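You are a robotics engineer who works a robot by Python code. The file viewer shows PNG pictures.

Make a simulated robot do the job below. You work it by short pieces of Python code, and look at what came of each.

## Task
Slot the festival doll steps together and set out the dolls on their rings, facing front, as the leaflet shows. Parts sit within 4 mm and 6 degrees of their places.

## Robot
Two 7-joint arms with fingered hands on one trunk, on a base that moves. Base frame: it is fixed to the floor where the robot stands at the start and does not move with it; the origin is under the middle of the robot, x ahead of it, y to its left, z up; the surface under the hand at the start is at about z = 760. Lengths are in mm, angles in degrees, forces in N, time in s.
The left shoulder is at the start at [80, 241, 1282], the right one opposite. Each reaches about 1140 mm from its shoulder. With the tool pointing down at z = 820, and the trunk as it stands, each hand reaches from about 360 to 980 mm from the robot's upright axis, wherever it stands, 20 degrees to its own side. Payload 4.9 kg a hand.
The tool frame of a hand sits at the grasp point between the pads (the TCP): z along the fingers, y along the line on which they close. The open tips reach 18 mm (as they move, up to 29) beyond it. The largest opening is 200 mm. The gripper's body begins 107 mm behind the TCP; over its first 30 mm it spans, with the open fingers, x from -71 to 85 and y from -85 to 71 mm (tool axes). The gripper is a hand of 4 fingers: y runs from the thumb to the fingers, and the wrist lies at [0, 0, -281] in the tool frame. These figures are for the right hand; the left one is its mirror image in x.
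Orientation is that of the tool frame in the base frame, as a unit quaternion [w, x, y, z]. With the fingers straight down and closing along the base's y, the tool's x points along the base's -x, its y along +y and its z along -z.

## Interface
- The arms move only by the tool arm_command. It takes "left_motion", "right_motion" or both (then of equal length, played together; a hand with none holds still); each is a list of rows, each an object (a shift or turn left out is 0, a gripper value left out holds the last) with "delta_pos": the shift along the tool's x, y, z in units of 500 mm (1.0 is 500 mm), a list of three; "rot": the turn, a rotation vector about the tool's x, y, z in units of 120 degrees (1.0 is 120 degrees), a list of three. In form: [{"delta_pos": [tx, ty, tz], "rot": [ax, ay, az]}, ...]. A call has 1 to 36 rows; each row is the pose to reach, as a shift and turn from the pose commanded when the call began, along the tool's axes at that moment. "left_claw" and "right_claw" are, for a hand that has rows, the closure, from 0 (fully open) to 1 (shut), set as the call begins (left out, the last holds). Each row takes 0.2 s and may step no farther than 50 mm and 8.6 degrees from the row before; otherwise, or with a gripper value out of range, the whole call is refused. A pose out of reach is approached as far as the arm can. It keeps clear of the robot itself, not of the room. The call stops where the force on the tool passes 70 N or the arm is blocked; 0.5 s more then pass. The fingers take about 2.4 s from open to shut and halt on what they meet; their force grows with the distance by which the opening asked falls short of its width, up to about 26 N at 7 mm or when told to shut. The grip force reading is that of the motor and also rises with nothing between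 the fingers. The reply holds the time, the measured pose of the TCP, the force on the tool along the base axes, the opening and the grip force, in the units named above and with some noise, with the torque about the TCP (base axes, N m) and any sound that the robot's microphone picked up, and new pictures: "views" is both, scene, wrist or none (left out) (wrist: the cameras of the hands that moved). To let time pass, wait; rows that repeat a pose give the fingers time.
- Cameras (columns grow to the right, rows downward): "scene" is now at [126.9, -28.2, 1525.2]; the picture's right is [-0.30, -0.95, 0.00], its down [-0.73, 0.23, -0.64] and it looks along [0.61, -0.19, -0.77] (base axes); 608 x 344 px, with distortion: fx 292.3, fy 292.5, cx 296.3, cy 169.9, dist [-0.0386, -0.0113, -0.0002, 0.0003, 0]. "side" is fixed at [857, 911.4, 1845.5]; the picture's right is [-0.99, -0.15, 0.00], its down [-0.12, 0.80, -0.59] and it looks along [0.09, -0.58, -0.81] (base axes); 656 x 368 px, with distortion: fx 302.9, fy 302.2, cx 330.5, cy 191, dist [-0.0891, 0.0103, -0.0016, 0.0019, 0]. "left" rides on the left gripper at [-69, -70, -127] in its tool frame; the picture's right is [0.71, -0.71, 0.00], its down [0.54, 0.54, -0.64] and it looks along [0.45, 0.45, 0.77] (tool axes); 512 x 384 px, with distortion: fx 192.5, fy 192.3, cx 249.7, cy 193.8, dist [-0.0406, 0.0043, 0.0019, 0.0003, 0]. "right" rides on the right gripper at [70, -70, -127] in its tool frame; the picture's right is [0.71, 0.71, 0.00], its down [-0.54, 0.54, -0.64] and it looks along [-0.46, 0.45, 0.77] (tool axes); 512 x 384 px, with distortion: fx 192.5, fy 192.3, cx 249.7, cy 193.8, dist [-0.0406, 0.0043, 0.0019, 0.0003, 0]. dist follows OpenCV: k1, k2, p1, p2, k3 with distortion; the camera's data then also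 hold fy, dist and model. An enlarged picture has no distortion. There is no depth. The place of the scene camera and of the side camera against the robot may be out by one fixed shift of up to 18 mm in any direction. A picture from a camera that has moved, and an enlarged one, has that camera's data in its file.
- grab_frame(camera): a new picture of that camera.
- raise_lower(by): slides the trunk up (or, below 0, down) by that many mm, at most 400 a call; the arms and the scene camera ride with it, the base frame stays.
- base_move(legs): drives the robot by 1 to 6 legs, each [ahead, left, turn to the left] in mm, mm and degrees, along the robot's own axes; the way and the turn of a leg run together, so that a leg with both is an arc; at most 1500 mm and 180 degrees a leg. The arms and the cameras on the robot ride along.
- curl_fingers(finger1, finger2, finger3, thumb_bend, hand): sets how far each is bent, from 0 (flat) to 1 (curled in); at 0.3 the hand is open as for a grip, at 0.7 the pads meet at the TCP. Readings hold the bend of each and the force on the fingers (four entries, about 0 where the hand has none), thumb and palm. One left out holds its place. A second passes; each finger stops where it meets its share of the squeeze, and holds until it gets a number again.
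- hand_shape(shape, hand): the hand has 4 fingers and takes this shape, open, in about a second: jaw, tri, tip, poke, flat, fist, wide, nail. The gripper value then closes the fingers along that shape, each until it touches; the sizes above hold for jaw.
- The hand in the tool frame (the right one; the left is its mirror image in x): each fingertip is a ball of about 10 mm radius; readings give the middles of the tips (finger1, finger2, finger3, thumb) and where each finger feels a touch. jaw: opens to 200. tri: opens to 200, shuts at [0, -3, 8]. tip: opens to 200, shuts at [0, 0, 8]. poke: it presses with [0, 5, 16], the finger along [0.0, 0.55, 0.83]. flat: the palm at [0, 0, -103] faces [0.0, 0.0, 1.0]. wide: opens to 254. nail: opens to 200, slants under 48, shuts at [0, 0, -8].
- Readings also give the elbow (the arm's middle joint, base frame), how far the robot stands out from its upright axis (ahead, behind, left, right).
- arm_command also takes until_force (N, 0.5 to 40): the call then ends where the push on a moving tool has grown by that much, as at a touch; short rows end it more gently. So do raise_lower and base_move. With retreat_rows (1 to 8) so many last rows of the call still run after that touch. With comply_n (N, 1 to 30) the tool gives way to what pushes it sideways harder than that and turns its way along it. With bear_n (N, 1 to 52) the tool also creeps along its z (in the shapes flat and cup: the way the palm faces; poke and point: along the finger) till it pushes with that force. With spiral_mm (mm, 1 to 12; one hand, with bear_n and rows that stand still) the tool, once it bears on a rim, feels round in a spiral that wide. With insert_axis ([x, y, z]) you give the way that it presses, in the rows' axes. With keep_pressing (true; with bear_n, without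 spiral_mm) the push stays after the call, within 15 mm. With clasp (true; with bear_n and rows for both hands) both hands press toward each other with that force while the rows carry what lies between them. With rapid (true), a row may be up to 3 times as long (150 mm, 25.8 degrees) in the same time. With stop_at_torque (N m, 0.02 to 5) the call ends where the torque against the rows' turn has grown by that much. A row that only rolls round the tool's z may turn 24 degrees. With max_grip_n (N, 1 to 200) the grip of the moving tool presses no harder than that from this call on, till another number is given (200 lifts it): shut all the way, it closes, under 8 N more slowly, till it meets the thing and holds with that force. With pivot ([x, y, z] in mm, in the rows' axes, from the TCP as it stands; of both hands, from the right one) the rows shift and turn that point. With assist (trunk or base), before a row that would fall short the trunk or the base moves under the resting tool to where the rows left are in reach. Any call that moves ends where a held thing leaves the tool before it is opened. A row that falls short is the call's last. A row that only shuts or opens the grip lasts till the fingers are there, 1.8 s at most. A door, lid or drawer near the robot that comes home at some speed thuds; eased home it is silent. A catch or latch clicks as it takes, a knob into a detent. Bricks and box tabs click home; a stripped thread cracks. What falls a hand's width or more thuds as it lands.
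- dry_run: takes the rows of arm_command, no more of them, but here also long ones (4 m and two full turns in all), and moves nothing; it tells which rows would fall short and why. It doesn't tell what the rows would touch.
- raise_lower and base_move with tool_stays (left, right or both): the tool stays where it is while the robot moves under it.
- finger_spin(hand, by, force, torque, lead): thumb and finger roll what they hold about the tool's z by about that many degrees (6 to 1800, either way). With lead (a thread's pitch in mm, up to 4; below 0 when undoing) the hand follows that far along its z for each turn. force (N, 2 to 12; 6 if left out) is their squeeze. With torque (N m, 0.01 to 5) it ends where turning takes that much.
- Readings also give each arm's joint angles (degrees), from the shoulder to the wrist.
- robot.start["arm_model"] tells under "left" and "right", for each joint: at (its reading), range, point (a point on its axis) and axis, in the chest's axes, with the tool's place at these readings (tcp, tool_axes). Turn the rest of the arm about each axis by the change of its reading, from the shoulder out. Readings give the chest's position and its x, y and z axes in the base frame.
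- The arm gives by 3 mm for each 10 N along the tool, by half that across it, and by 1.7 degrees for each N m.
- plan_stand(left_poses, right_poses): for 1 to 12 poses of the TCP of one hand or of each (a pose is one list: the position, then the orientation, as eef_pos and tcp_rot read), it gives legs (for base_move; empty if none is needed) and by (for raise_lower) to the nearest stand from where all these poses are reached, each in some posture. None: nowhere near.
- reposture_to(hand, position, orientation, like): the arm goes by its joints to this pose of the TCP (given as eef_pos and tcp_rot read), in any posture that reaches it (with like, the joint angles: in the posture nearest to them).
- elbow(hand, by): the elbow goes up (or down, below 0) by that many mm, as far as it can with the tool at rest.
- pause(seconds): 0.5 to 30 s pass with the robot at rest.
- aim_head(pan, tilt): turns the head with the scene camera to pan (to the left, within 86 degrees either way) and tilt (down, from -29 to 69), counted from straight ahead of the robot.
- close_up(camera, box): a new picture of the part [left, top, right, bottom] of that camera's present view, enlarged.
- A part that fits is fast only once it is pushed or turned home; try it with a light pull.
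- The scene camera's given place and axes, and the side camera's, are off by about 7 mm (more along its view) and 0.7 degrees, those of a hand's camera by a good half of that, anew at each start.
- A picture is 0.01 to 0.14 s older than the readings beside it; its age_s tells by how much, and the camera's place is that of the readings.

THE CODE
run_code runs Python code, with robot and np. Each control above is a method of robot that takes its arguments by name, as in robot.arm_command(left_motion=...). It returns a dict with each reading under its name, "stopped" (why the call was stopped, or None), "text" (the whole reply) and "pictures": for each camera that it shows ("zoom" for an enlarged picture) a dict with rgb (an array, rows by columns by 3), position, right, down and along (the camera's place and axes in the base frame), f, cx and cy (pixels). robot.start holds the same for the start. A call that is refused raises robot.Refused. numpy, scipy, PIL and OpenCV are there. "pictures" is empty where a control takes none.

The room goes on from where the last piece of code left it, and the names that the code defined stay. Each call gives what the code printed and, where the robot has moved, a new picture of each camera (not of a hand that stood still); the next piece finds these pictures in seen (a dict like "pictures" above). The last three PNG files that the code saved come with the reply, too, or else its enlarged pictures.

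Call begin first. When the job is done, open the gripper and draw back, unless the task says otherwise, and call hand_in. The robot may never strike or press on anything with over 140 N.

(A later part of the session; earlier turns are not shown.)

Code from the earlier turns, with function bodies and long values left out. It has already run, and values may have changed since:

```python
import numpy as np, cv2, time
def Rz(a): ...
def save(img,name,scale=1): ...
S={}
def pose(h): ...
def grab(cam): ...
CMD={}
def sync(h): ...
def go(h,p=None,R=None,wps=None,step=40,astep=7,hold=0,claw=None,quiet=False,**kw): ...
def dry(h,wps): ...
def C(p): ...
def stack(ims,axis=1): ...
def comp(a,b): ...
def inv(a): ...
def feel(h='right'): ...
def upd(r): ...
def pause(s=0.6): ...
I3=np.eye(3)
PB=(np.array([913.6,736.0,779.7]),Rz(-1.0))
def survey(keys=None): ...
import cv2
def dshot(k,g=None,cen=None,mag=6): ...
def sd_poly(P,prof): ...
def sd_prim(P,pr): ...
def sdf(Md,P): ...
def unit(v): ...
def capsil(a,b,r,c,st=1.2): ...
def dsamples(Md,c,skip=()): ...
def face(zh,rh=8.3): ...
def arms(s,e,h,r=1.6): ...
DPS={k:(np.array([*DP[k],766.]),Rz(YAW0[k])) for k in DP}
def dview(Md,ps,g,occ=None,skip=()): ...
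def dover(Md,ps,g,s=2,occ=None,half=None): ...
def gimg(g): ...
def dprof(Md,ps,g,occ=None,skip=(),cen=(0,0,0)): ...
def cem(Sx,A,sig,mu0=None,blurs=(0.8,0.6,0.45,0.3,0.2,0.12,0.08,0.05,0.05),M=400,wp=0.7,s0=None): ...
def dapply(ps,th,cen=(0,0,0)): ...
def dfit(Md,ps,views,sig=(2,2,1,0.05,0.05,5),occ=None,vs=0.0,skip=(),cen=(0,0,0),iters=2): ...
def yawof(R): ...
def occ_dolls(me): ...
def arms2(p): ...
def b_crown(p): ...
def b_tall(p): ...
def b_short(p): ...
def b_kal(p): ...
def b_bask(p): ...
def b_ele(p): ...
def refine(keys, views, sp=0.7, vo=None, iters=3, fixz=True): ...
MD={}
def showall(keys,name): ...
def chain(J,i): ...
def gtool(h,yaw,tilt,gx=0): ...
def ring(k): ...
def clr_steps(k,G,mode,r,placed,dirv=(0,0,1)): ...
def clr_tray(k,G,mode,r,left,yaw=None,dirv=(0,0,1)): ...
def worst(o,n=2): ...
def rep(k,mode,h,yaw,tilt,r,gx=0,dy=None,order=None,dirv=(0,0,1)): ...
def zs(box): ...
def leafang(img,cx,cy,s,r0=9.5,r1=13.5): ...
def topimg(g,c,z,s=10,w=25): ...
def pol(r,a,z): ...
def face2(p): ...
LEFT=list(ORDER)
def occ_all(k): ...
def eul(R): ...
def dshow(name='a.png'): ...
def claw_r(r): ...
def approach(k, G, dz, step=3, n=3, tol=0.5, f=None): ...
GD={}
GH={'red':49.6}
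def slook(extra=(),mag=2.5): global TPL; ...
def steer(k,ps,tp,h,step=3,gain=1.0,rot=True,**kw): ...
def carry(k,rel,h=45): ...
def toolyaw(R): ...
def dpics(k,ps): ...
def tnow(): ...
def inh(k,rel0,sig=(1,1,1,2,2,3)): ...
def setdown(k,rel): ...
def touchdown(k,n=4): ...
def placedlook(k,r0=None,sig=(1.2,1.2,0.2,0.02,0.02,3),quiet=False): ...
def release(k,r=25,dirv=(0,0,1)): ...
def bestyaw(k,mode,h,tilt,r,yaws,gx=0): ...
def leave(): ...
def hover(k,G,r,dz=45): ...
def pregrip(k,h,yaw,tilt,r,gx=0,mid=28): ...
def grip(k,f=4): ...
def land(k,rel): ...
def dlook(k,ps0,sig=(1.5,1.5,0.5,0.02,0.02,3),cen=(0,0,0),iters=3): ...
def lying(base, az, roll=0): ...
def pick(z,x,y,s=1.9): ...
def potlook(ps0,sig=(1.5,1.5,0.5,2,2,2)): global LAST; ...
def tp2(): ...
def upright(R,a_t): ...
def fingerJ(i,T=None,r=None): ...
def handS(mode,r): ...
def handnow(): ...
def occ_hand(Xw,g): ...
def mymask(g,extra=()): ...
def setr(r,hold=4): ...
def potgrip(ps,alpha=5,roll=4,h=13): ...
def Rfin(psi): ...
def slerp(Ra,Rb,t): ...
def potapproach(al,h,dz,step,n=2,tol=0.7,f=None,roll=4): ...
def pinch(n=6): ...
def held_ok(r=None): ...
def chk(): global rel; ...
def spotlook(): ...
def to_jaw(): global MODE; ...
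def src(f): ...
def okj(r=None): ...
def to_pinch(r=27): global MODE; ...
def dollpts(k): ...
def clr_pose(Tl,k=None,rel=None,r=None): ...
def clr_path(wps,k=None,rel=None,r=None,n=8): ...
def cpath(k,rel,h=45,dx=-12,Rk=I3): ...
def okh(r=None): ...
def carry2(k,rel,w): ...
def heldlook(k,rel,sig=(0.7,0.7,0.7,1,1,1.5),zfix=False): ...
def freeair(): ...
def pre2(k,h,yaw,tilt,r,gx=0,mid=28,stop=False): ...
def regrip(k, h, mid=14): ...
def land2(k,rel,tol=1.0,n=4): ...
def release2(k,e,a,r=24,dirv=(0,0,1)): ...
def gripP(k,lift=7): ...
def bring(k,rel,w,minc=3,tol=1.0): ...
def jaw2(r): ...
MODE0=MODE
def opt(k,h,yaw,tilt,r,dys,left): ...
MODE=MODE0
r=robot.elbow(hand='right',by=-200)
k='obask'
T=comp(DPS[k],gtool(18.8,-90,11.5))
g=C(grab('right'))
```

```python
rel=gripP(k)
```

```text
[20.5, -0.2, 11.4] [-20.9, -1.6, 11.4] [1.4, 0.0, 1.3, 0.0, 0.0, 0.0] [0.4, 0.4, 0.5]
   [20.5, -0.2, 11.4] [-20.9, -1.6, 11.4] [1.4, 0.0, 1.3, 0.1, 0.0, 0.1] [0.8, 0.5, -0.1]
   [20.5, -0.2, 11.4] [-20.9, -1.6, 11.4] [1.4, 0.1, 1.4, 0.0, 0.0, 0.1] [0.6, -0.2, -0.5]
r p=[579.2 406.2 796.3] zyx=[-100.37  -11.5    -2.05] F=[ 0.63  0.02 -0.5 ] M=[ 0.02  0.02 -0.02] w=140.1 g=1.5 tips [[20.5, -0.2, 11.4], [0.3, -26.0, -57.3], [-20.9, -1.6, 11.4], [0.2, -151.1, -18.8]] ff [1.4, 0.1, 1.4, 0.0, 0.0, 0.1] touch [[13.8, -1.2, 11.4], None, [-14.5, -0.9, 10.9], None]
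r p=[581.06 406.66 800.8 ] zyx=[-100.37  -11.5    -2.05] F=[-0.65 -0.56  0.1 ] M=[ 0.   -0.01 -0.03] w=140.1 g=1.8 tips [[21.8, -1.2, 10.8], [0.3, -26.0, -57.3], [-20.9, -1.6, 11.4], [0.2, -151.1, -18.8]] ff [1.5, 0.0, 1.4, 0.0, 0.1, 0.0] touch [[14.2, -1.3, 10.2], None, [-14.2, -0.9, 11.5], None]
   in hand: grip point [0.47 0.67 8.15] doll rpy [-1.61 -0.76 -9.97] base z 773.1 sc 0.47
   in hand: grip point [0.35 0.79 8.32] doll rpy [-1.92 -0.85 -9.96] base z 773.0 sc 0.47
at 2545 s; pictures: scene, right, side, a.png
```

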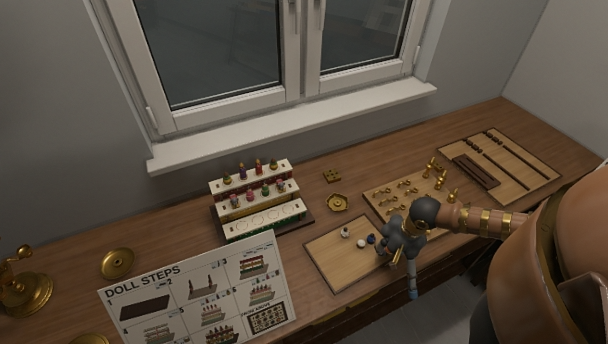

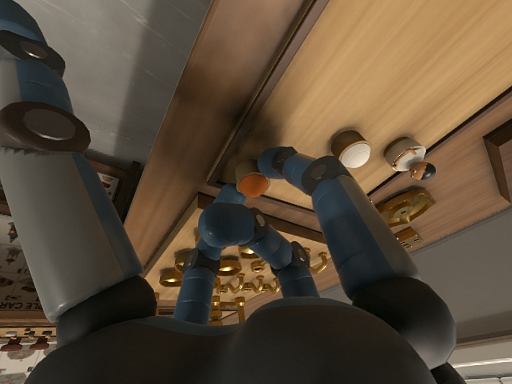

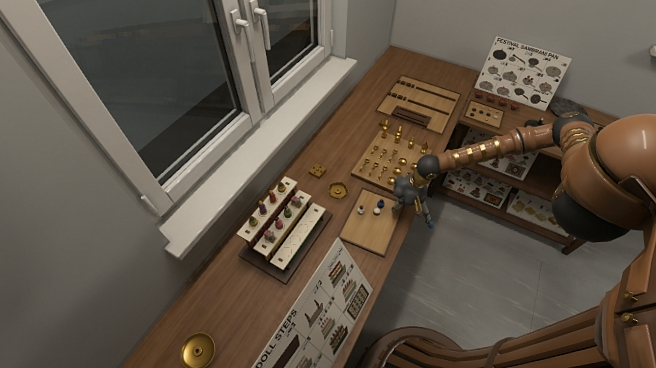

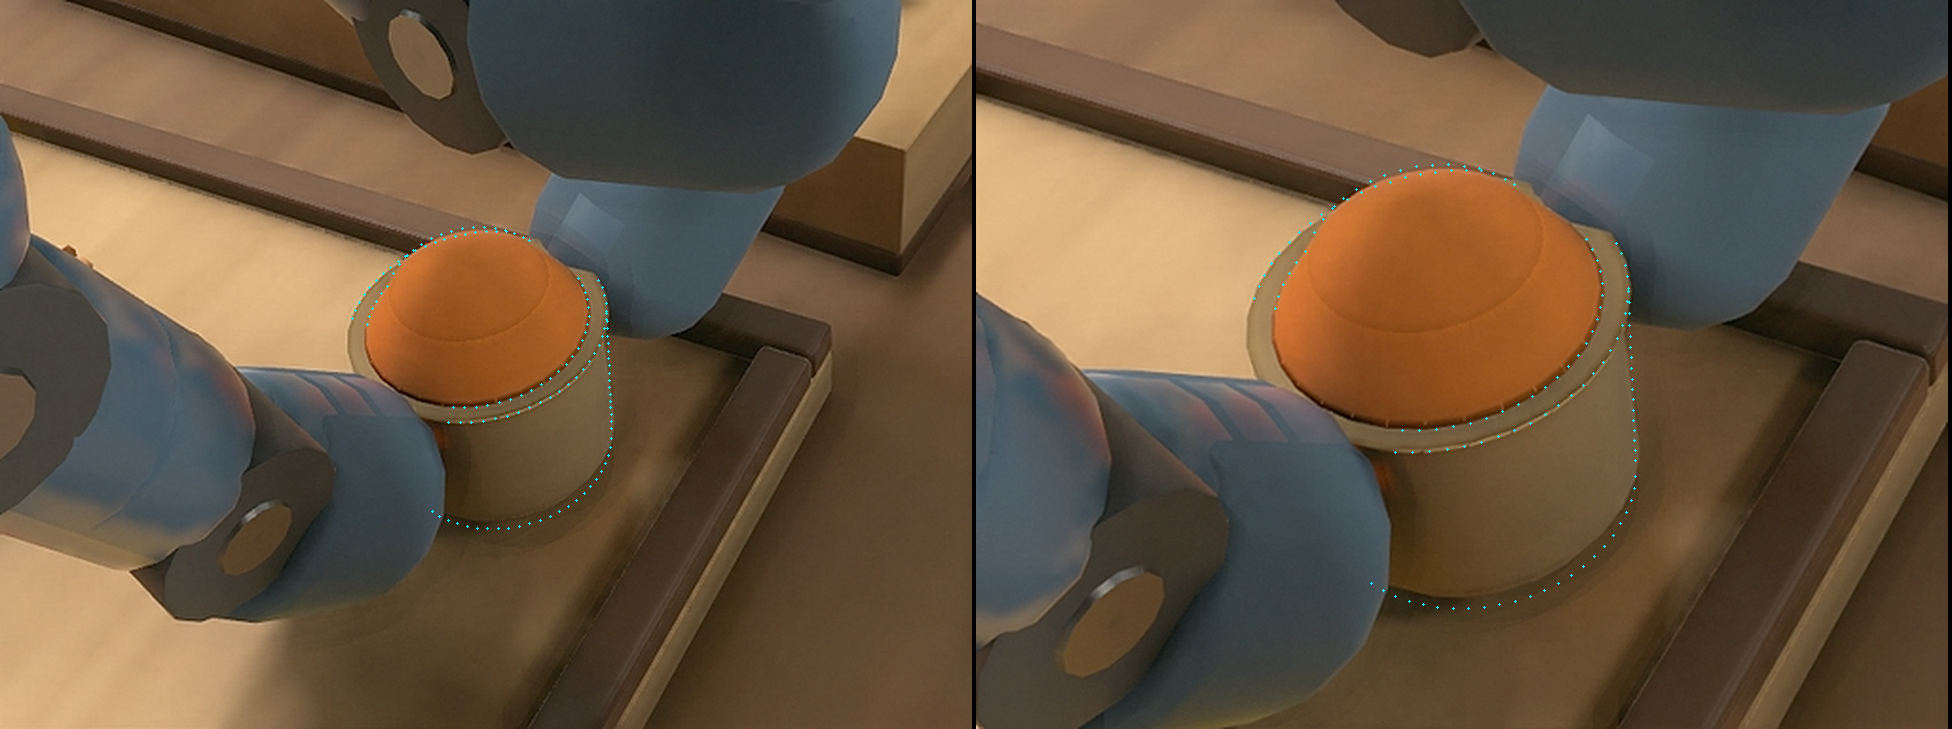

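```python
def b_bask2(p): return [('sor',[(0,0),(p[0],0),(p[1],p[2]),(p[3],20.6),(14.8,21.2),(14.8,22.5),(12.8,22.6),(p[4],p[5]),(0,p[6])]),('circ',14.8,22.5),('circ',12.8,22.6)]
k_,ps_,Z_,g_=LAST; ps0=(ps_[0]-[0,0,1.0],Rz(-10))
p=np.array([11.5,13.7,6,14.3,9,28.6,32]); 
def scb(p): 
    ps,sc,_=dfit(b_bask2(p),ps0,Z_,sig=np.array([0.4,0.4,0.3,0.02,0.02,0.02]),occ=occ_all(k),iters=1); return sc,ps
best,psb=scb(p); print(best)
for rnd in range(2):
    for i,st in ((0,0.6),(1,0.25),(2,1.5),(3,0.2),(4,0.4),(5,0.4),(6,0.5)):
        for s_ in (1,-1):
            for rep_ in range(3):
                q=p.copy(); q[i]+=s_*st/(rnd+1); s2,ps2=scb(q)
                if s2>best+0.002: best,p,psb=s2,q,ps2
                else: break
    print(p,best,psb[0])
save(stack([dover(b_bask2(p),psb,z,1.9,occ_all(k)) for z in Z_]),'b.png')
pause(6); feel(); rel2,ps,tool=inh(k,rel,sig=(0.7,0.7,0.7,1.5,1.5,1.5))
```

```text
0.44971551025686846
[10.9  13.95  4.5  14.3   9.   28.6  32.  ] 0.5108905201273545 [583.66 404.8  771.76]
[10.9  13.95  4.5  14.3   9.   28.6  32.  ] 0.5108905201273545 [583.66 404.8  771.76]
r p=[581.06 406.66 800.8 ] zyx=[-100.37  -11.5    -2.05] F=[-0.95 -0.03 -0.6 ] M=[-0.01 -0.01  0.02] w=140.1 g=1.4 tips [[21.8, -1.2, 10.8], [0.3, -26.0, -57.3], [-20.9, -1.6, 11.4], [0.2, -151.1, -18.8]] ff [1.4, 0.0, 1.5, 0.0, 0.0, 0.0] touch [[13.9, -1.3, 10.8], None, [-13.5, -0.7, 11.2], None]
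   in hand: grip point [0.13 0.97 8.63] doll rpy [-2.1  -1.16 -9.96] base z 772.7 sc 0.47
at 2551 s; pictures: scene, side, b.png
```

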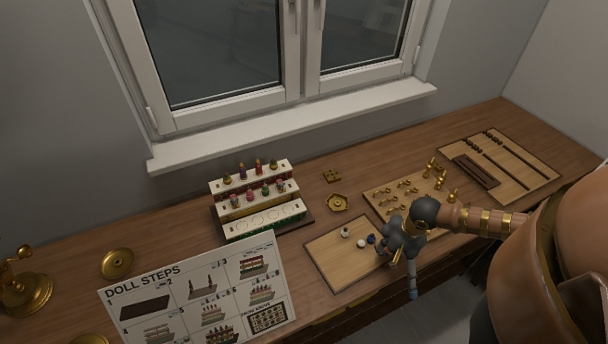

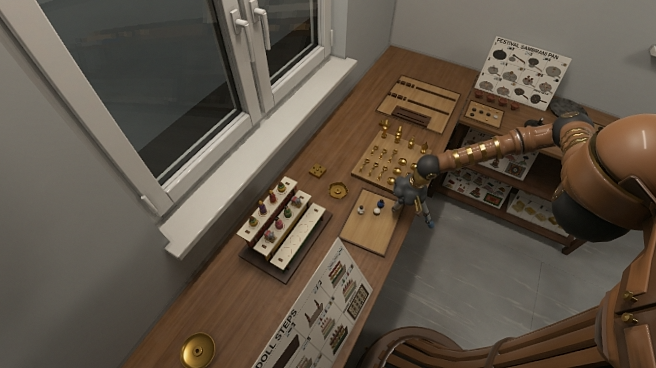

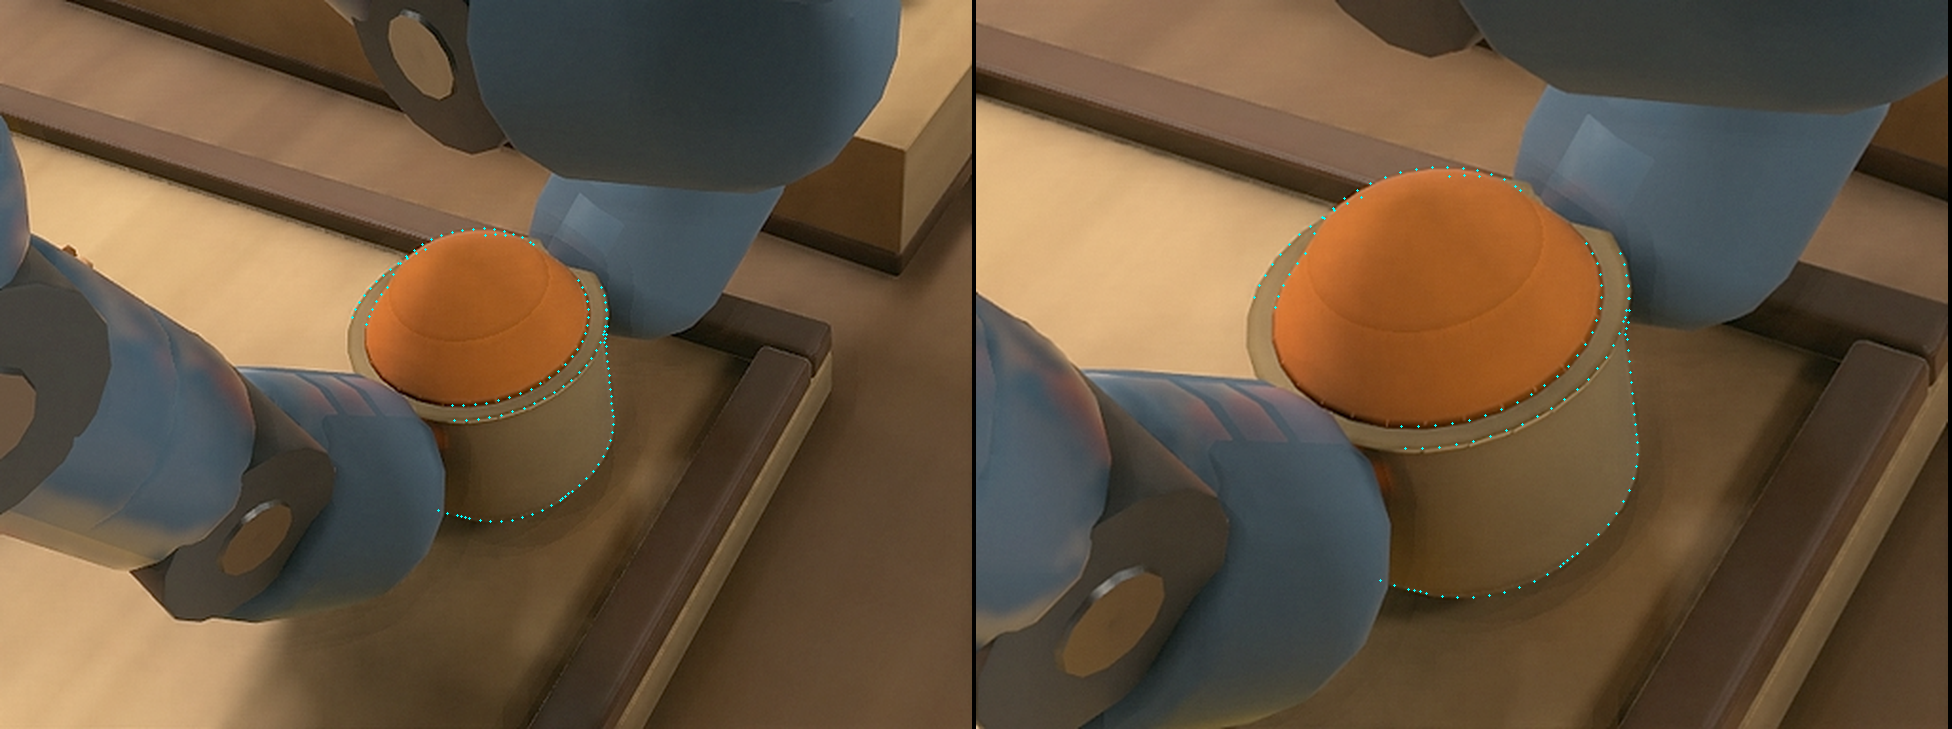

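```python
MD['obask']=MD['wbask']=b_bask2(p); GH[k]=21
rel=comp(inv(g_['tool']),psb)
def snap():
    r=robot.close_up(camera='right',box=[215,150,295,210]); return r['pictures']['zoom']['rgb'].copy()
A=snap(); rel,ps,tool=inh(k,rel,sig=(0.3,0.3,0.3,1,1,1))
p0,R0=CMD['right']
r=go('right',wps=[(p0+[0,0,12],R0),(p0+[4,0,4],R0),(p0+[0,0,12],R0),(p0+[0,0,3],R0)],step=8,hold=2,quiet=True); held_ok(r); pause(6); feel()
B=snap(); rel,ps,tool=inh(k,rel,sig=(0.3,0.3,0.3,1,1,1))
def shift(A,B,box):
    a=cv2.cvtColor(A,cv2.COLOR_RGB2GRAY).astype(np.float32); b=cv2.cvtColor(B,cv2.COLOR_RGB2GRAY).astype(np.float32); x0,y0,x1,y1=box
    m=cv2.matchTemplate(b,a[y0:y1,x0:x1],cv2.TM_CCOEFF_NORMED); _,v,_,l=cv2.minMaxLoc(m); return l[0]-x0,l[1]-y0,v
save(np.hstack([A,B,np.clip(128+2*(A.astype(int)-B),0,255).astype(np.uint8)]),'a.png')
```

```text
in hand: grip point [0.48 0.76 8.42] doll rpy [ -0.48  -0.35 -10.  ] base z 771.8 sc 0.52
r p=[579.4  405.95 805.1 ] zyx=[-100.37  -11.5    -2.05] F=[ 0.41 -1.13  0.7 ] M=[0.01 0.03 0.03] w=140.1 g=1.5 tips [[21.8, -1.2, 10.8], [0.3, -26.0, -57.3], [-20.9, -1.6, 11.4], [0.2, -151.1, -18.8]] ff [1.4, 0.0, 1.4, 0.0, 0.0, 0.0] touch [[13.9, -1.3, 10.8], None, [-13.9, -1.5, 11.5], None]
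   in hand: grip point [0.53 0.71 8.34] doll rpy [ -0.69  -0.57 -10.05] base z 776.0 sc 0.50
at 2560 s; pictures: scene, right, side, a.png
```

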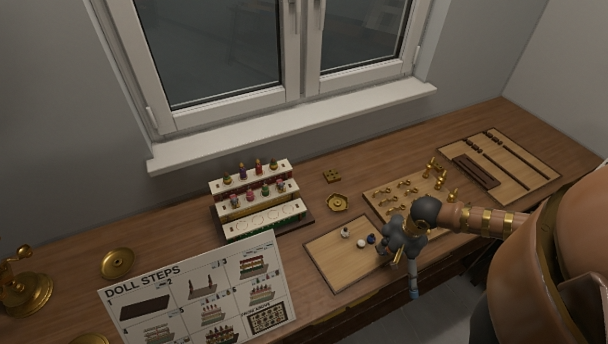

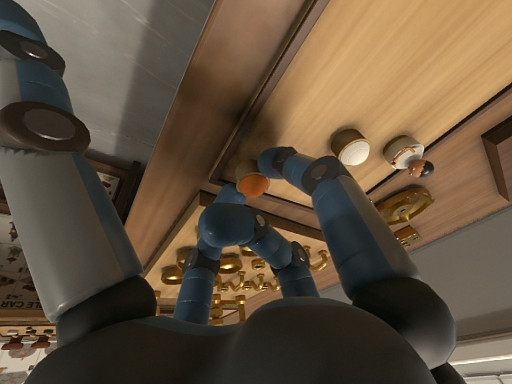

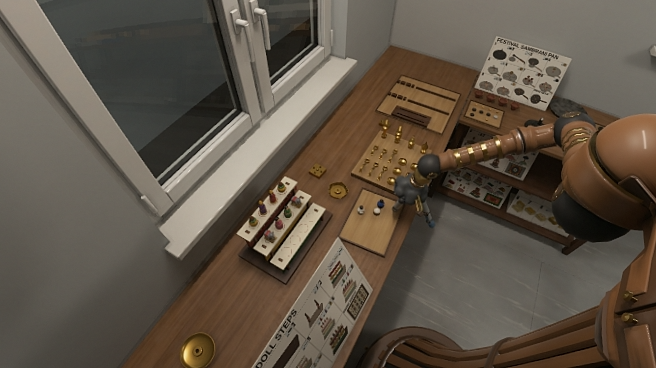

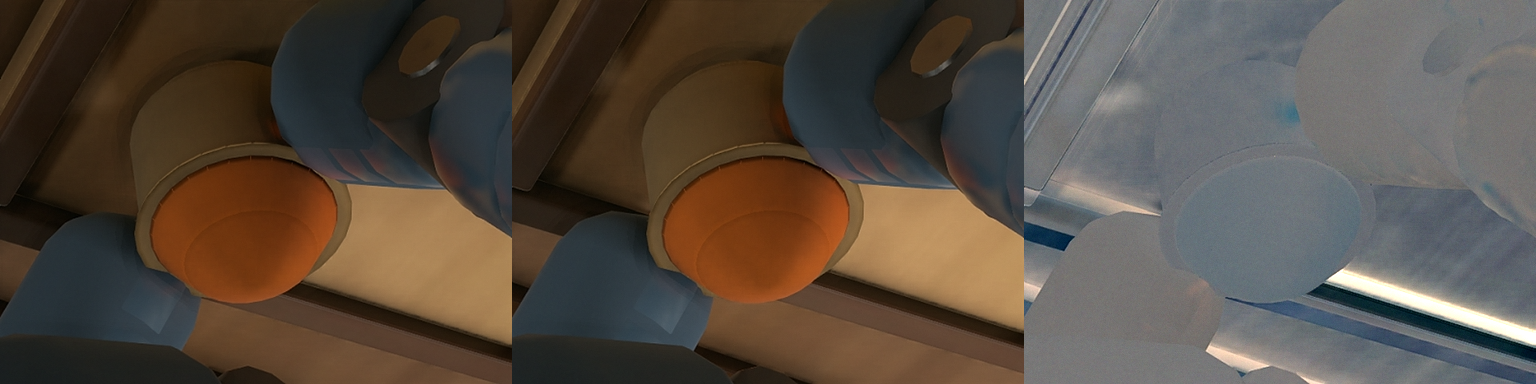

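```python
w=cpath(k,rel,30); print([x[0] for x in w]); print(dry('right',w))
T=comp(comp(PB,(ring(k),I3)),inv(rel)); print(worst(clr_pose(T),4))
```

```text
path clearance steps 17.3 eleB 24.8 leaflet 27.9 green 41.9
[array([579.46, 405.  , 900.  ]), array([659.46, 435.  , 900.  ]), array([835.38, 580.  , 891.74]), array([835.38, 652.68, 891.74]), array([847.38, 652.68, 891.74])]
every row is in reach
right fingertips at the last pose, as now bent (base frame): [[1030.0, 343.0, 881.0], [986.0, 336.0, 943.0], [1014.0, 303.0, 881.0], [879.0, 379.0, 882.0]]
eleB 6.9 steps 9.4 leaflet 35.2 green 42.2
at 2560 s; pictures: scene, side
```

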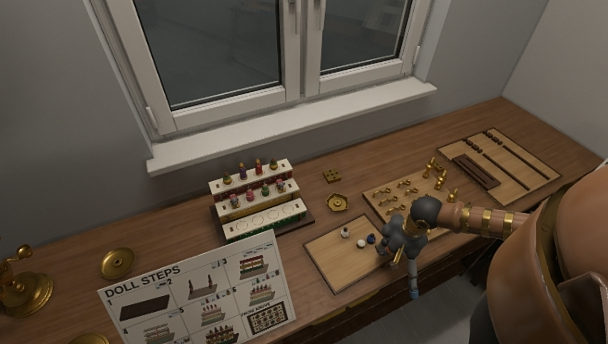

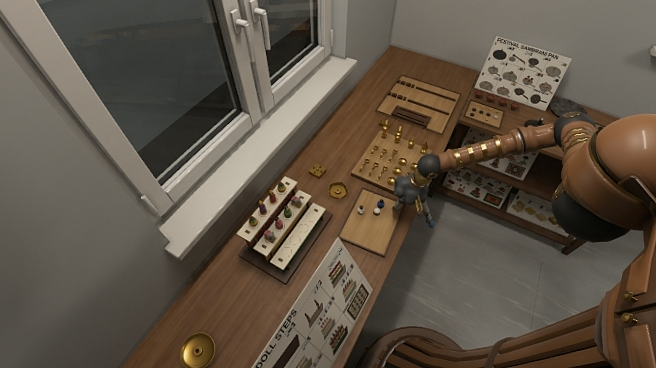

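```python
rel,e,a=bring(k,rel,w)
```

```text
elbow [553.6, 156.9, 1293.9] joints [61.9, 74.1, -109.5, 99.7, 62.0, -66.0, 47.8]
r p=[847.61 653.19 892.  ] zyx=[-91.51 -11.22   0.27] F=[-0.61  0.2  -0.4 ] M=[ 0.02  0.01 -0.02] w=140.0 g=1.4
elbow [603.3, 173.6, 1281.8] joints [54.8, 73.0, -108.1, 99.9, 60.3, -68.6, 54.8]
   in hand: grip point [0.57 0.66 8.09] doll rpy [ 0.38 -0.06 -1.25] base z 863.5 sc 0.56
   vs ring [-0.86  0.95 30.3 ] rpy [ 0.36  0.02 -0.3 ] | steps [915.09 735.01 780.37] inl 0.86 n 1128
final clearance eleB 6.9 steps 9.4 leaflet 34.3 green 41.9
   in hand: grip point [0.57 0.66 8.1 ] doll rpy [ 0.46 -0.03 -1.24] base z 845.3 sc 0.51
   vs ring [ 0.02  0.03 13.1 ] rpy [ 0.35 -0.01 -0.32] | steps [915.38 736.33 779.39] inl 0.88 n 1027
   in hand: grip point [0.57 0.66 8.1 ] doll rpy [ 0.37 -0.14 -1.19] base z 837.9 sc 0.50
   vs ring [ 0.49 -0.27  4.99] rpy [ 0.34 -0.02 -0.33] | steps [914.35 736.03 780.08] inl 0.86 n 964
r p=[848.77 652.65 861.1 ] zyx=[-91.61 -11.32   0.19] F=[ 0.09  1.2  -0.1 ] M=[ 0.03  0.03 -0.03] w=140.0 g=1.6
r p=[848.77 652.65 861.1 ] zyx=[-91.61 -11.32   0.19] F=[-0.07  0.19  0.4 ] M=[0.   0.   0.02] w=140.0 g=1.8
   mean F [0.38, -0.06, -0.29]
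r p=[848.26 653.75 860.7 ] zyx=[-91.51 -11.31   0.2 ] F=[ 0.09  1.2  -0.1 ] M=[ 0.03 -0.01 -0.02] w=140.3 g=1.8
   mean F [0.19, 0.09, 0.72]
r p=[847.54 652.21 858.  ] zyx=[-91.51 -11.31   0.2 ] F=[0.06 0.13 0.6 ] M=[ 0.01 -0.01  0.02] w=140.6 g=1.1
   mean F [0.33, -0.13, 0.2]
   in hand: grip point [0.51 2.16 6.34] doll rpy [ 0.13 -0.55 -1.28] base z 830.8 sc 0.49
   (raw [ 1.44  0.37 -1.53] )
   vs ring [0.16 1.29 0.  ] rpy [ 0.13 -0.55 -0.33] | steps [914.65 735.5  779.35] inl 0.86 n 941
  base [0.16 1.29] head [-0.04  1.25]
   in hand: grip point [0.57 2.   6.27] doll rpy [ 0.09 -0.56 -1.22] base z 834.0 sc 0.52
   vs ring [1.29 0.17 0.69] rpy [ 0.1  -0.47 -0.3 ] | steps [914.09 734.57 780.39] inl 0.85 n 946
r p=[846.83 653.01 859.5 ] zyx=[-91.59 -11.29   0.35] F=[ 0.99 -0.38  0.2 ] M=[ 0.02 -0.    0.  ] w=140.6 g=1.2
r p=[847.22 652.52 858.  ] zyx=[-91.59 -11.29   0.35] F=[ 0.13 -0.06  0.  ] M=[ 0.   -0.03  0.02] w=140.6 g=0.7
   mean F [0.05, -0.14, 0.57]
r p=[847.87 651.9  857.4 ] zyx=[-91.59 -11.29   0.35] F=[-0.32 -0.86  0.9 ] M=[0.01 0.   0.01] w=140.6 g=0.8
   mean F [-0.18, -0.27, 0.64]
STOPPED: stopped in row 3 (right hand): the held thing left the tool; the commanded pose is now the measured one
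r p=[847.97 652.79 857.1 ] zyx=[-91.51 -11.22   0.27] F=[0.93 0.66 1.6 ] M=[-0.05  0.02 -0.03] w=141.6 g=2.6
   mean F [-0.18, -0.29, 1.89]
   in hand: grip point [-0.03  2.68  5.15] doll rpy [ 0.13 -0.7  -1.15] base z 832.2 sc 0.54
   (raw [ 0.67  0.04 -1.35] )
   vs ring [-0.47  0.87  0.  ] rpy [ 0.11 -0.61 -0.28] | steps [914.45 735.32 780.68] inl 0.86 n 913
  base [-0.47  0.87] head [-0.7   0.83]
   in hand: grip point [-0.02  3.22  5.66] doll rpy [ 0.45 -0.85 -1.25] base z 833.7 sc 0.54
   vs ring [1.38 0.83 1.04] rpy [ 0.45 -0.82 -0.31] | steps [915.23 735.11 779.72] inl 0.86 n 957
r p=[847.47 652.71 858.8 ] zyx=[-91.51 -11.22   0.27] F=[-0.39  0.5   1.5 ] M=[-0.03  0.02  0.  ] w=142.6 g=2.4
   in hand: grip point [0.06 3.49 5.76] doll rpy [ 0.35 -0.59 -1.28] base z 831.9 sc 0.55
   (raw [ 0.94  0.03 -1.25] )
   vs ring [-0.12  0.79  0.  ] rpy [ 0.3  -0.5  -0.32] | steps [914.49 735.68 780.34] inl 0.86 n 912
  base [-0.12  0.79] head [-0.31  0.68]
r p=[847.5  652.62 858.8 ] zyx=[-91.6  -11.23   0.26] F=[-0.7   0.17  1.6 ] M=[-0.01  0.03 -0.02] w=142.6 g=2.8 tips [[18.8, 2.3, 13.4], [0.3, -26.0, -57.3], [-18.9, 0.8, 13.4], [0.2, -151.1, -18.8]] ff [2.3, 0.1, 2.9, 0.0, 0.0, 0.0] touch [[14.2, 1.4, 13.0], None, [-16.0, -0.1, 14.7], None]
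at 2608 s; pictures: scene, right, side, b.png, a.png
```

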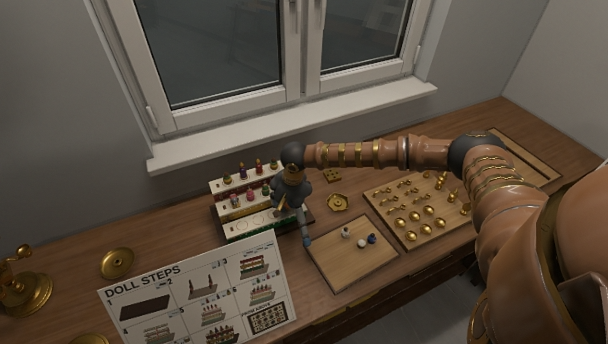

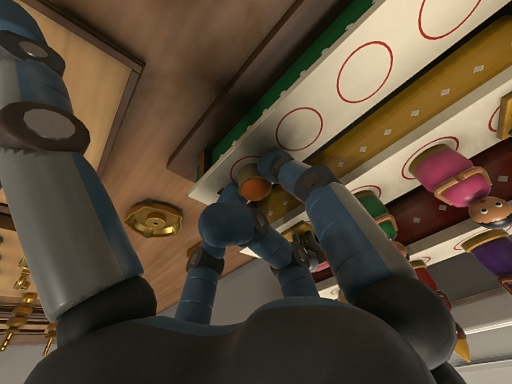

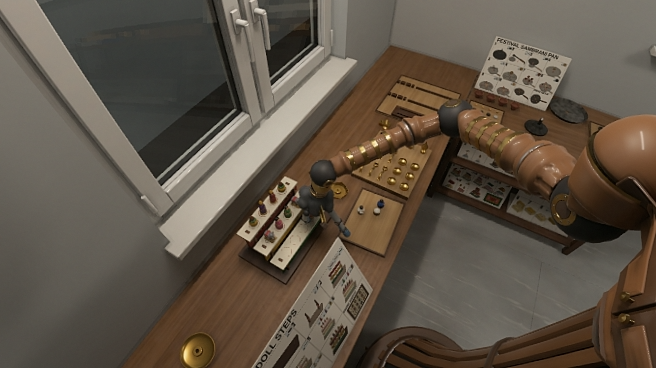

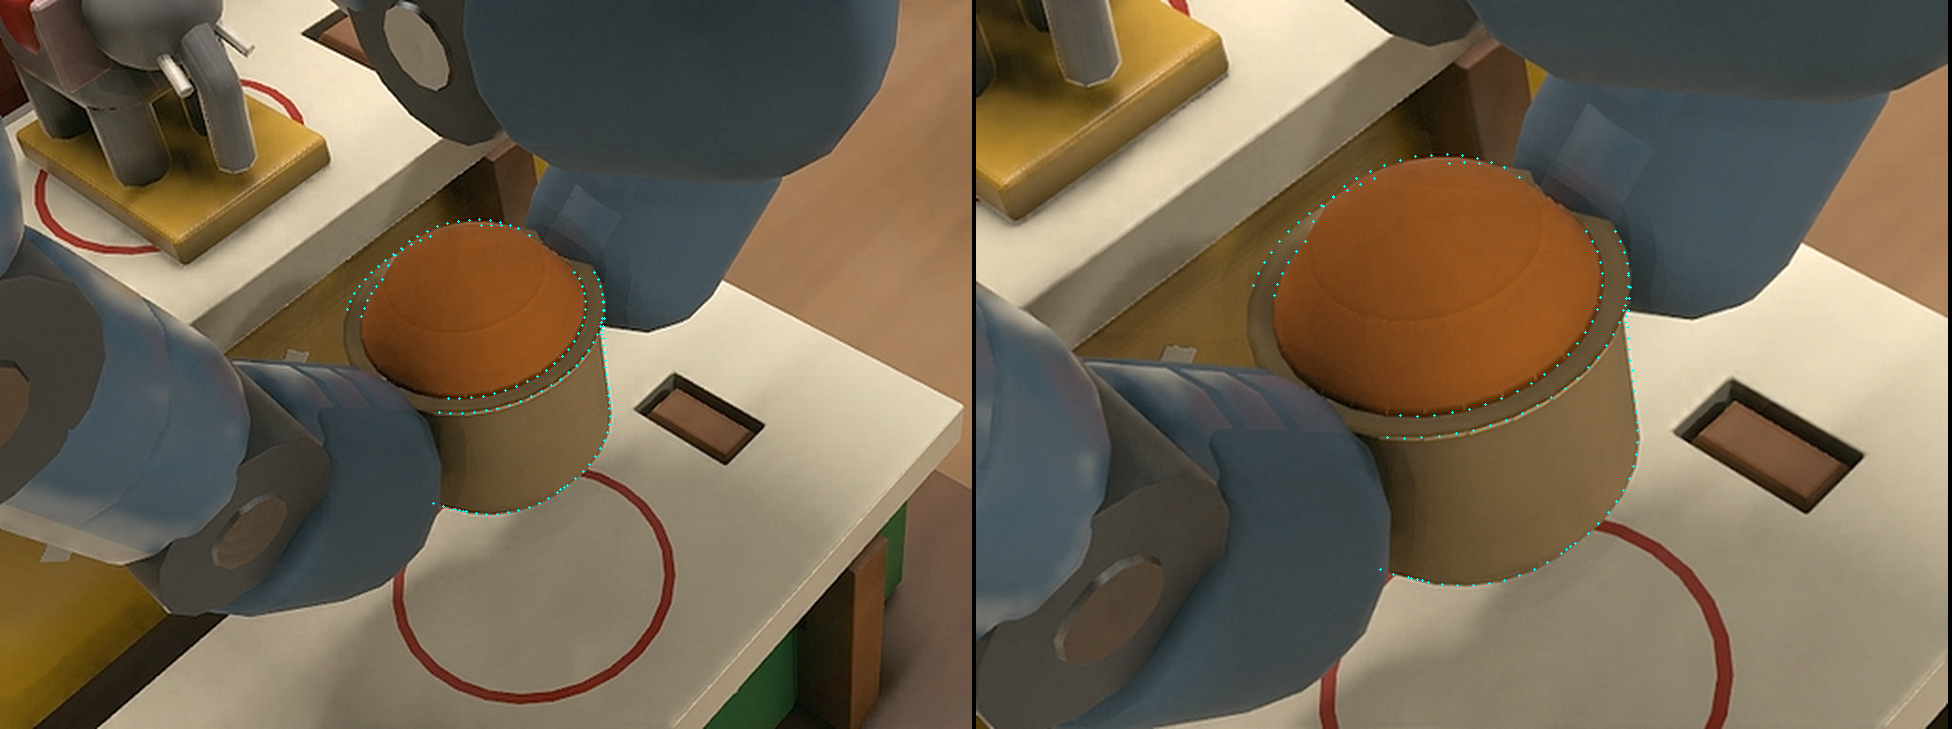

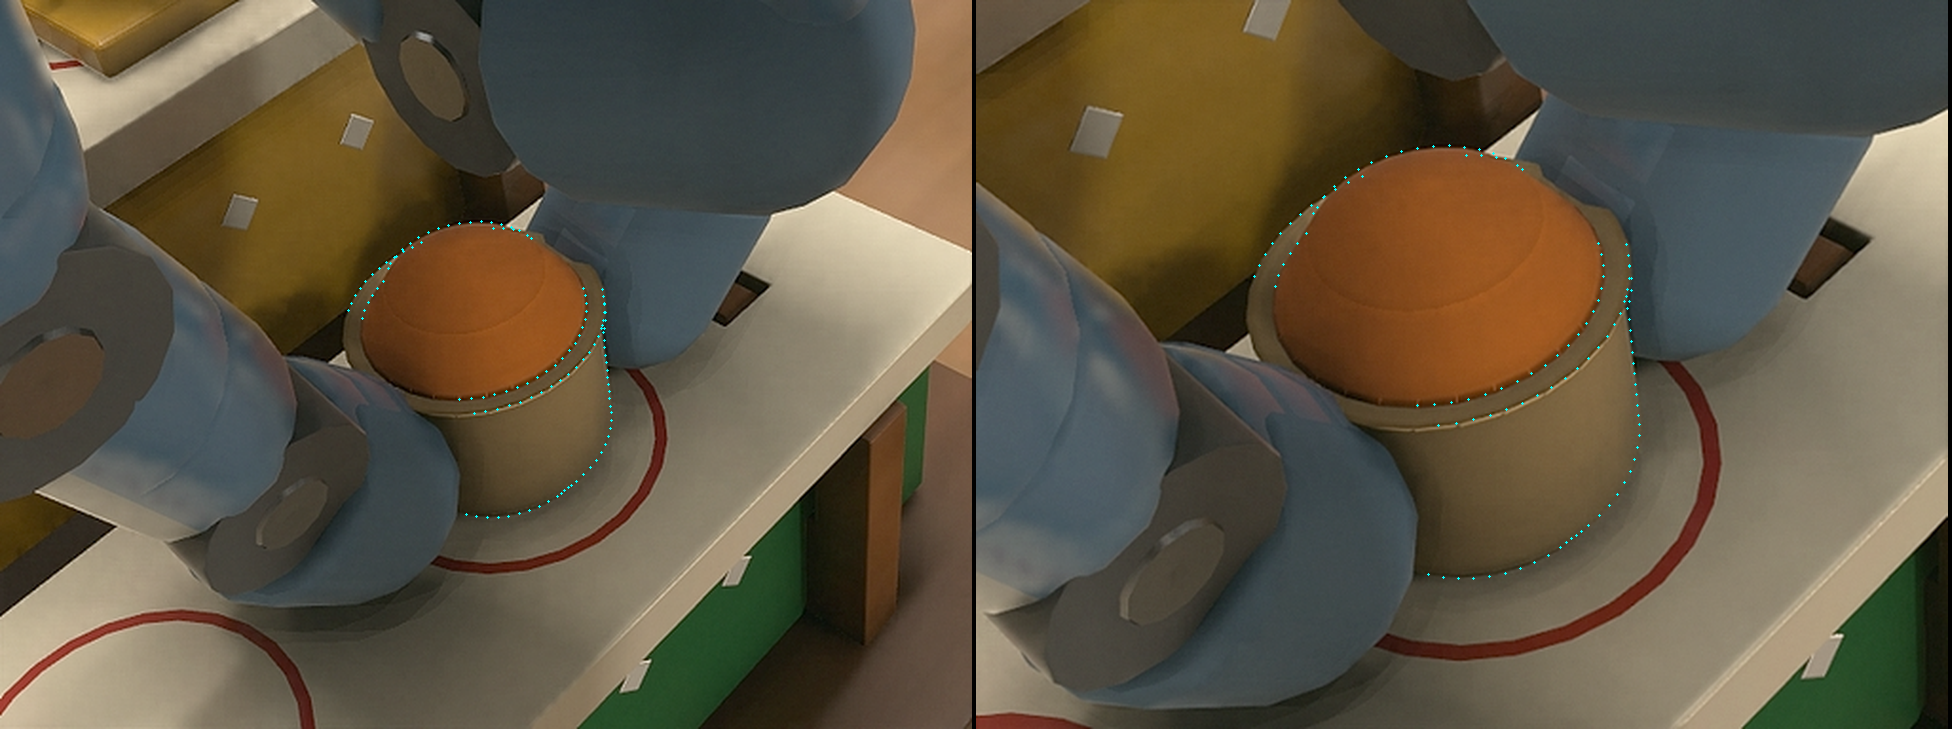

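```python
def b_bask3(): return [('sor',[(0,0),(11.6,0),(13.95,3.3),(14.3,19.4),(14.8,20.0),(14.8,21.3),(12.8,21.4),(9,27.4),(0,30.8)]),('circ',14.8,21.3),('circ',12.8,21.4)]
MD['obask']=MD['wbask']=b_bask3()
release2(k,np.array([0.9,0,0]),a,30)
```

```text
r p=[848.6  652.81 857.1 ] zyx=[-91.5  -11.29   0.36] F=[-0.5  -0.08 -0.5 ] M=[-0.03 -0.01 -0.02] w=142.5 g=0.1 tips [[25.2, 1.4, 13.1], [0.3, -26.0, -57.3], [-26.2, 0.5, 11.4], [0.2, -151.1, -18.8]] ff [0.2, 0.1, 0.0, 0.0, 0.2, 0.1] touch None
PLACED obask off ring [0.81 0.12] (dz 0.1) yaw -0.3 sc 0.54 inl 0.86
PLACED obask off ring [1.03 0.  ] (dz 0.2) yaw -0.3 sc 0.55 inl 0.88
at 2617 s; pictures: scene, right, side, a.png
```

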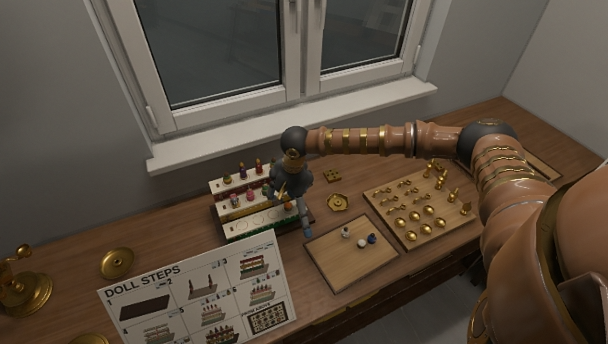

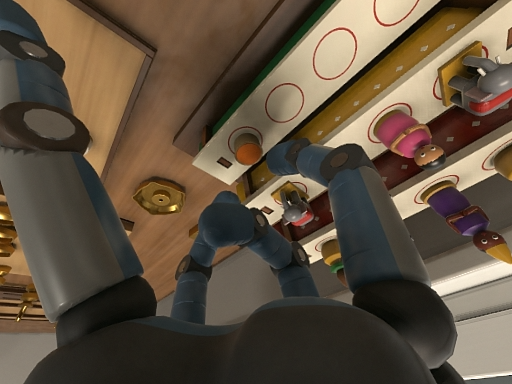

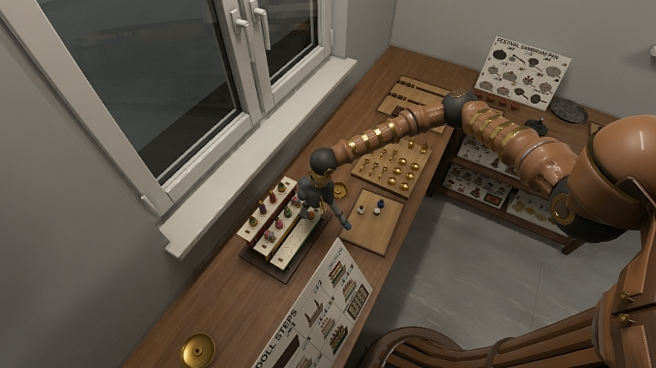

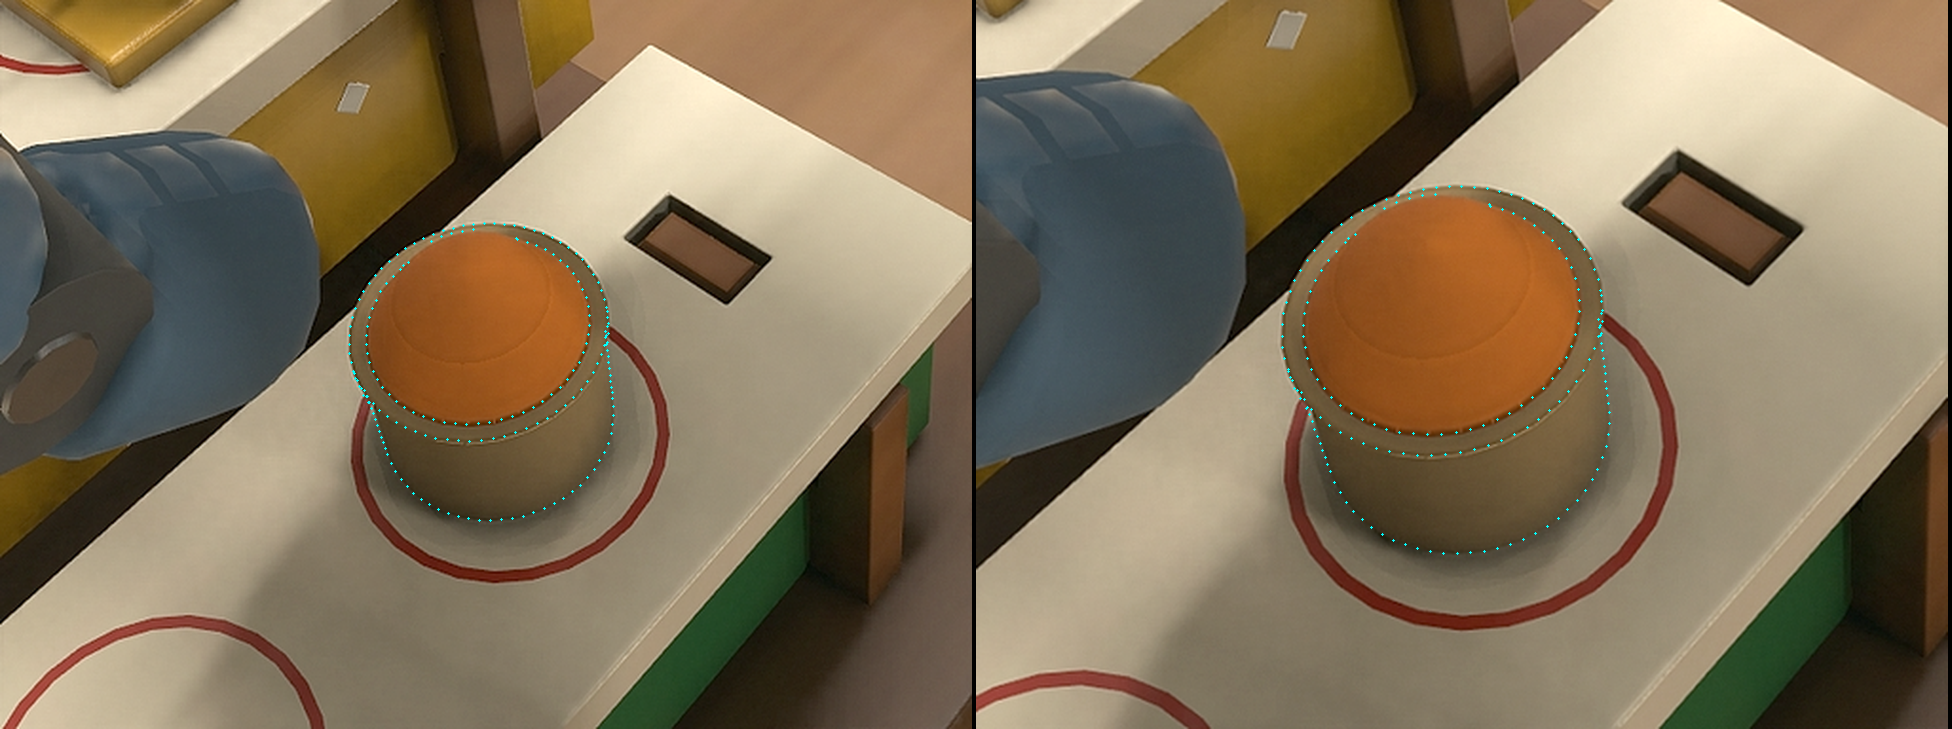

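```python
print(LEFT)
for tilt in (12,15,20,25):
    print('tilt',tilt); bestyaw('blue','jaw',35.2,tilt,23,(-50,-45,-40))
print('white'); 
for tilt in (15,20,25): bestyaw('white','jaw',35.4,tilt,23,(-45,))
G=gtool(19,-90,11.5)
for dy in (-40,-50,-60,-70): print(dy,worst(clr_tray('wbask',G,'pinch',28,['blue','white'],dy),3))
for dy in (0,-20,-40): print(dy,'blue gone',worst(clr_tray('wbask',G,'pinch',28,['white'],dy),3))
```

```text
['blue', 'wbask', 'white']
tilt 12
blue yaw -50 | tray: wbask 7.8 floor 20.0 | steps: steps 2.1 pink 6.6
blue yaw -45 | tray: wbask 9.1 floor 20.3 | steps: steps 3.6 eleB 7.1
blue yaw -40 | tray: wbask 10.1 floor 20.0 | steps: steps 2.1 eleB 7.2
tilt 15
blue yaw -50 | tray: wbask 8.5 floor 19.1 | steps: steps 3.1 pink 9.6
blue yaw -45 | tray: wbask 9.7 floor 19.5 | steps: steps 4.5 eleB 10.4
blue yaw -40 | tray: wbask 10.8 floor 19.1 | steps: steps 3.1 eleB 10.3
tilt 20
blue yaw -50 | tray: wbask 9.8 floor 17.7 | steps: steps 4.4 pink 15.2
blue yaw -45 | tray: wbask 10.8 floor 18.1 | steps: steps 5.8 eleB 15.1
blue yaw -40 | tray: wbask 12.0 floor 17.7 | steps: steps 4.4 eleB 14.9
tilt 25
blue yaw -50 | tray: wbask 11.2 floor 16.3 | steps: steps 5.6 obask 18.6
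blue yaw -45 | tray: wbask 12.0 floor 16.8 | steps: steps 6.9 obask 17.0
blue yaw -40 | tray: wbask 13.0 floor 16.3 | steps: steps 5.6 obask 15.5
white
white yaw -45 | tray: wbask 15.9 floor 19.7 | steps: steps 4.6 green 10.6
white yaw -45 | tray: wbask 13.3 floor 18.3 | steps: steps 5.9 eleA 15.7
white yaw -45 | tray: wbask 10.2 floor 17.0 | steps: steps 6.9 eleA 20.3
-40 blue 0.1 floor 4.6 white 13.6
-50 floor 4.6 blue 5.0 white 9.5
-60 white 3.8 floor 4.6 blue 9.8
-70 white 0.3 floor 4.6 blue 14.5
0 blue gone floor 4.6 white 32.4
-20 blue gone floor 4.6 white 22.8
-40 blue gone floor 4.6 white 13.6
at 2617 s; pictures: none, as the robot has not moved
```

```python
for k in ('blue','pink'):
    body=[q for q in MD[k] if q[0] in('sor','cap')]
    if k=='blue': print([q for q in MD[k] if q[0]=='cap'])
    h=35.2 if k=='blue' else 47.4
    for tilt in (12,15,18,21):
        G=gtool(h,-45,tilt); out=[]
        for r in (23.5,20,16.3):
            P=np.array([[r,0,8],[0,r,8],[-r,0,8],[0,-r,8]])@G[1].T+G[0]; out.append(round(float(sdf(body,P).min()),1))
        print(k,tilt,'tip centre to body',out)
```

```text
[('cap', (np.float64(-0.24585334773906523), np.float64(11.108000259617082), np.float64(23.779389069157908)), (np.float64(-5.7063839572585655), np.float64(13.473523361231893), np.float64(18.061496778788193)), np.float64(1.4445014824189084)), ('cap', (np.float64(-5.7063839572585655), np.float64(13.473523361231893), np.float64(18.061496778788193)), (np.float64(-15.320166450182853), 1, np.float64(21.3272318433345)), np.float64(1.4445014824189084)), ('cap', (np.float64(-0.24585334773906523), np.float64(-11.108000259617082), np.float64(23.779389069157908)), (np.float64(-5.7063839572585655), np.float64(-13.473523361231893), np.float64(18.061496778788193)), np.float64(1.4445014824189084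)), ('cap', (np.float64(-5.7063839572585655), np.float64(-13.473523361231893), np.float64(18.061496778788193)), (np.float64(-15.320166450182853), -1, np.float64(21.3272318433345)), np.float64(1.4445014824189084))]
blue 12 tip centre to body [14.8, 13.2, 11.5]
blue 15 tip centre to body [14.1, 12.6, 11.0]
blue 18 tip centre to body [13.4, 11.9, 10.4]
blue 21 tip centre to body [12.7, 11.3, 9.9]
pink 12 tip centre to body [15.5, 12.7, 10.3]
pink 15 tip centre to body [15.1, 12.3, 9.8]
pink 18 tip centre to body [14.6, 11.8, 9.3]
pink 21 tip centre to body [14.2, 11.3, 8.8]
at 2617 s; pictures: none, as the robot has not moved
```

```python
def freeair():
    sync('right'); p,R=pose('right'); w_=[(p,R),(np.array([p[0]-8,p[1],p[2]+30]),R),(np.array([p[0]-15,min(p[1],640),max(p[2]+60,985)]),R),(np.array([720,540,1010.]),R)]
    o=clr_path(w_); print('leaving',worst(o,3)); assert min(o.values())>6
    go('right',wps=w_[1:],step=15,hold=1,quiet=True)
freeair(); jaw2(23.5)
k='blue'; pre2(k,35.3,-45,18,23.5,stop=True)
```

```text
leaving steps 27.6 obask 32.0 eleB 35.9
r p=[ 719.89  540.09 1012.3 ] zyx=[-91.5  -11.29   0.36] F=[-0.82  1.08  1.2 ] M=[0.01 0.01 0.01] w=199.7 g=0.1 tips [[110.2, 0.0, 8.0], [0.2, 108.8, 7.9], [-108.9, 0.4, 7.8], [-0.1, -110.0, 8.1]] ff [0.0, 0.0, 0.1, 0.0, 0.0, 0.0] touch None
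r p=[ 719.8   540.06 1012.3 ] zyx=[-91.5  -11.29   0.36] F=[-0.14  0.38 -0.5 ] M=[-0.02  0.02 -0.03] w=26.7 g=0.1 tips [[22.8, -0.1, 7.7], [-0.3, 22.7, 7.8], [-23.0, -0.4, 7.8], [0.5, -22.9, 7.8]] ff [0.1, 0.0, 0.0, 0.1, 0.0, 0.0] touch None
r p=[645.07 429.32 857.4 ] zyx=[34.86 -3.52 17.76] F=[-0.34 -0.23 -0.1 ] M=[-0.02 -0.01  0.03] w=26.7 g=0.1
joints [90.4, 77.5, -118.5, 101.8, 88.8, -57.7, -114.3]
   blue at [646.24 429.06 767.39] yaw 79.5 sc 0.55 tool err [  2.23  -2.1  -18.68] [-0.06  0.02 -0.01]
   blue at [647.68 428.39 767.91] yaw 79.0 sc 0.55 tool err [-0.03  1.42 -0.82] [-0.07  0.08 -0.39]
   blue at [647.88 429.63 768.03] yaw 79.4 sc 0.54 tool err [ 0.25 -0.74 -0.1 ] [-0.02  0.1   0.02]
r p=[646.78 427.81 840.  ] zyx=[34.86 -3.52 17.76] F=[ 0.5  -0.78  0.  ] M=[-0.03 -0.02  0.  ] w=26.7 g=0.1 tips [[22.8, -0.1, 7.7], [-0.3, 22.7, 7.8], [-23.0, -0.4, 7.8], [0.5, -22.9, 7.8]] ff [0.1, 0.0, 0.0, 0.0, 0.0, 0.0] touch None
at 2647 s; pictures: scene, right, side, a.png
```

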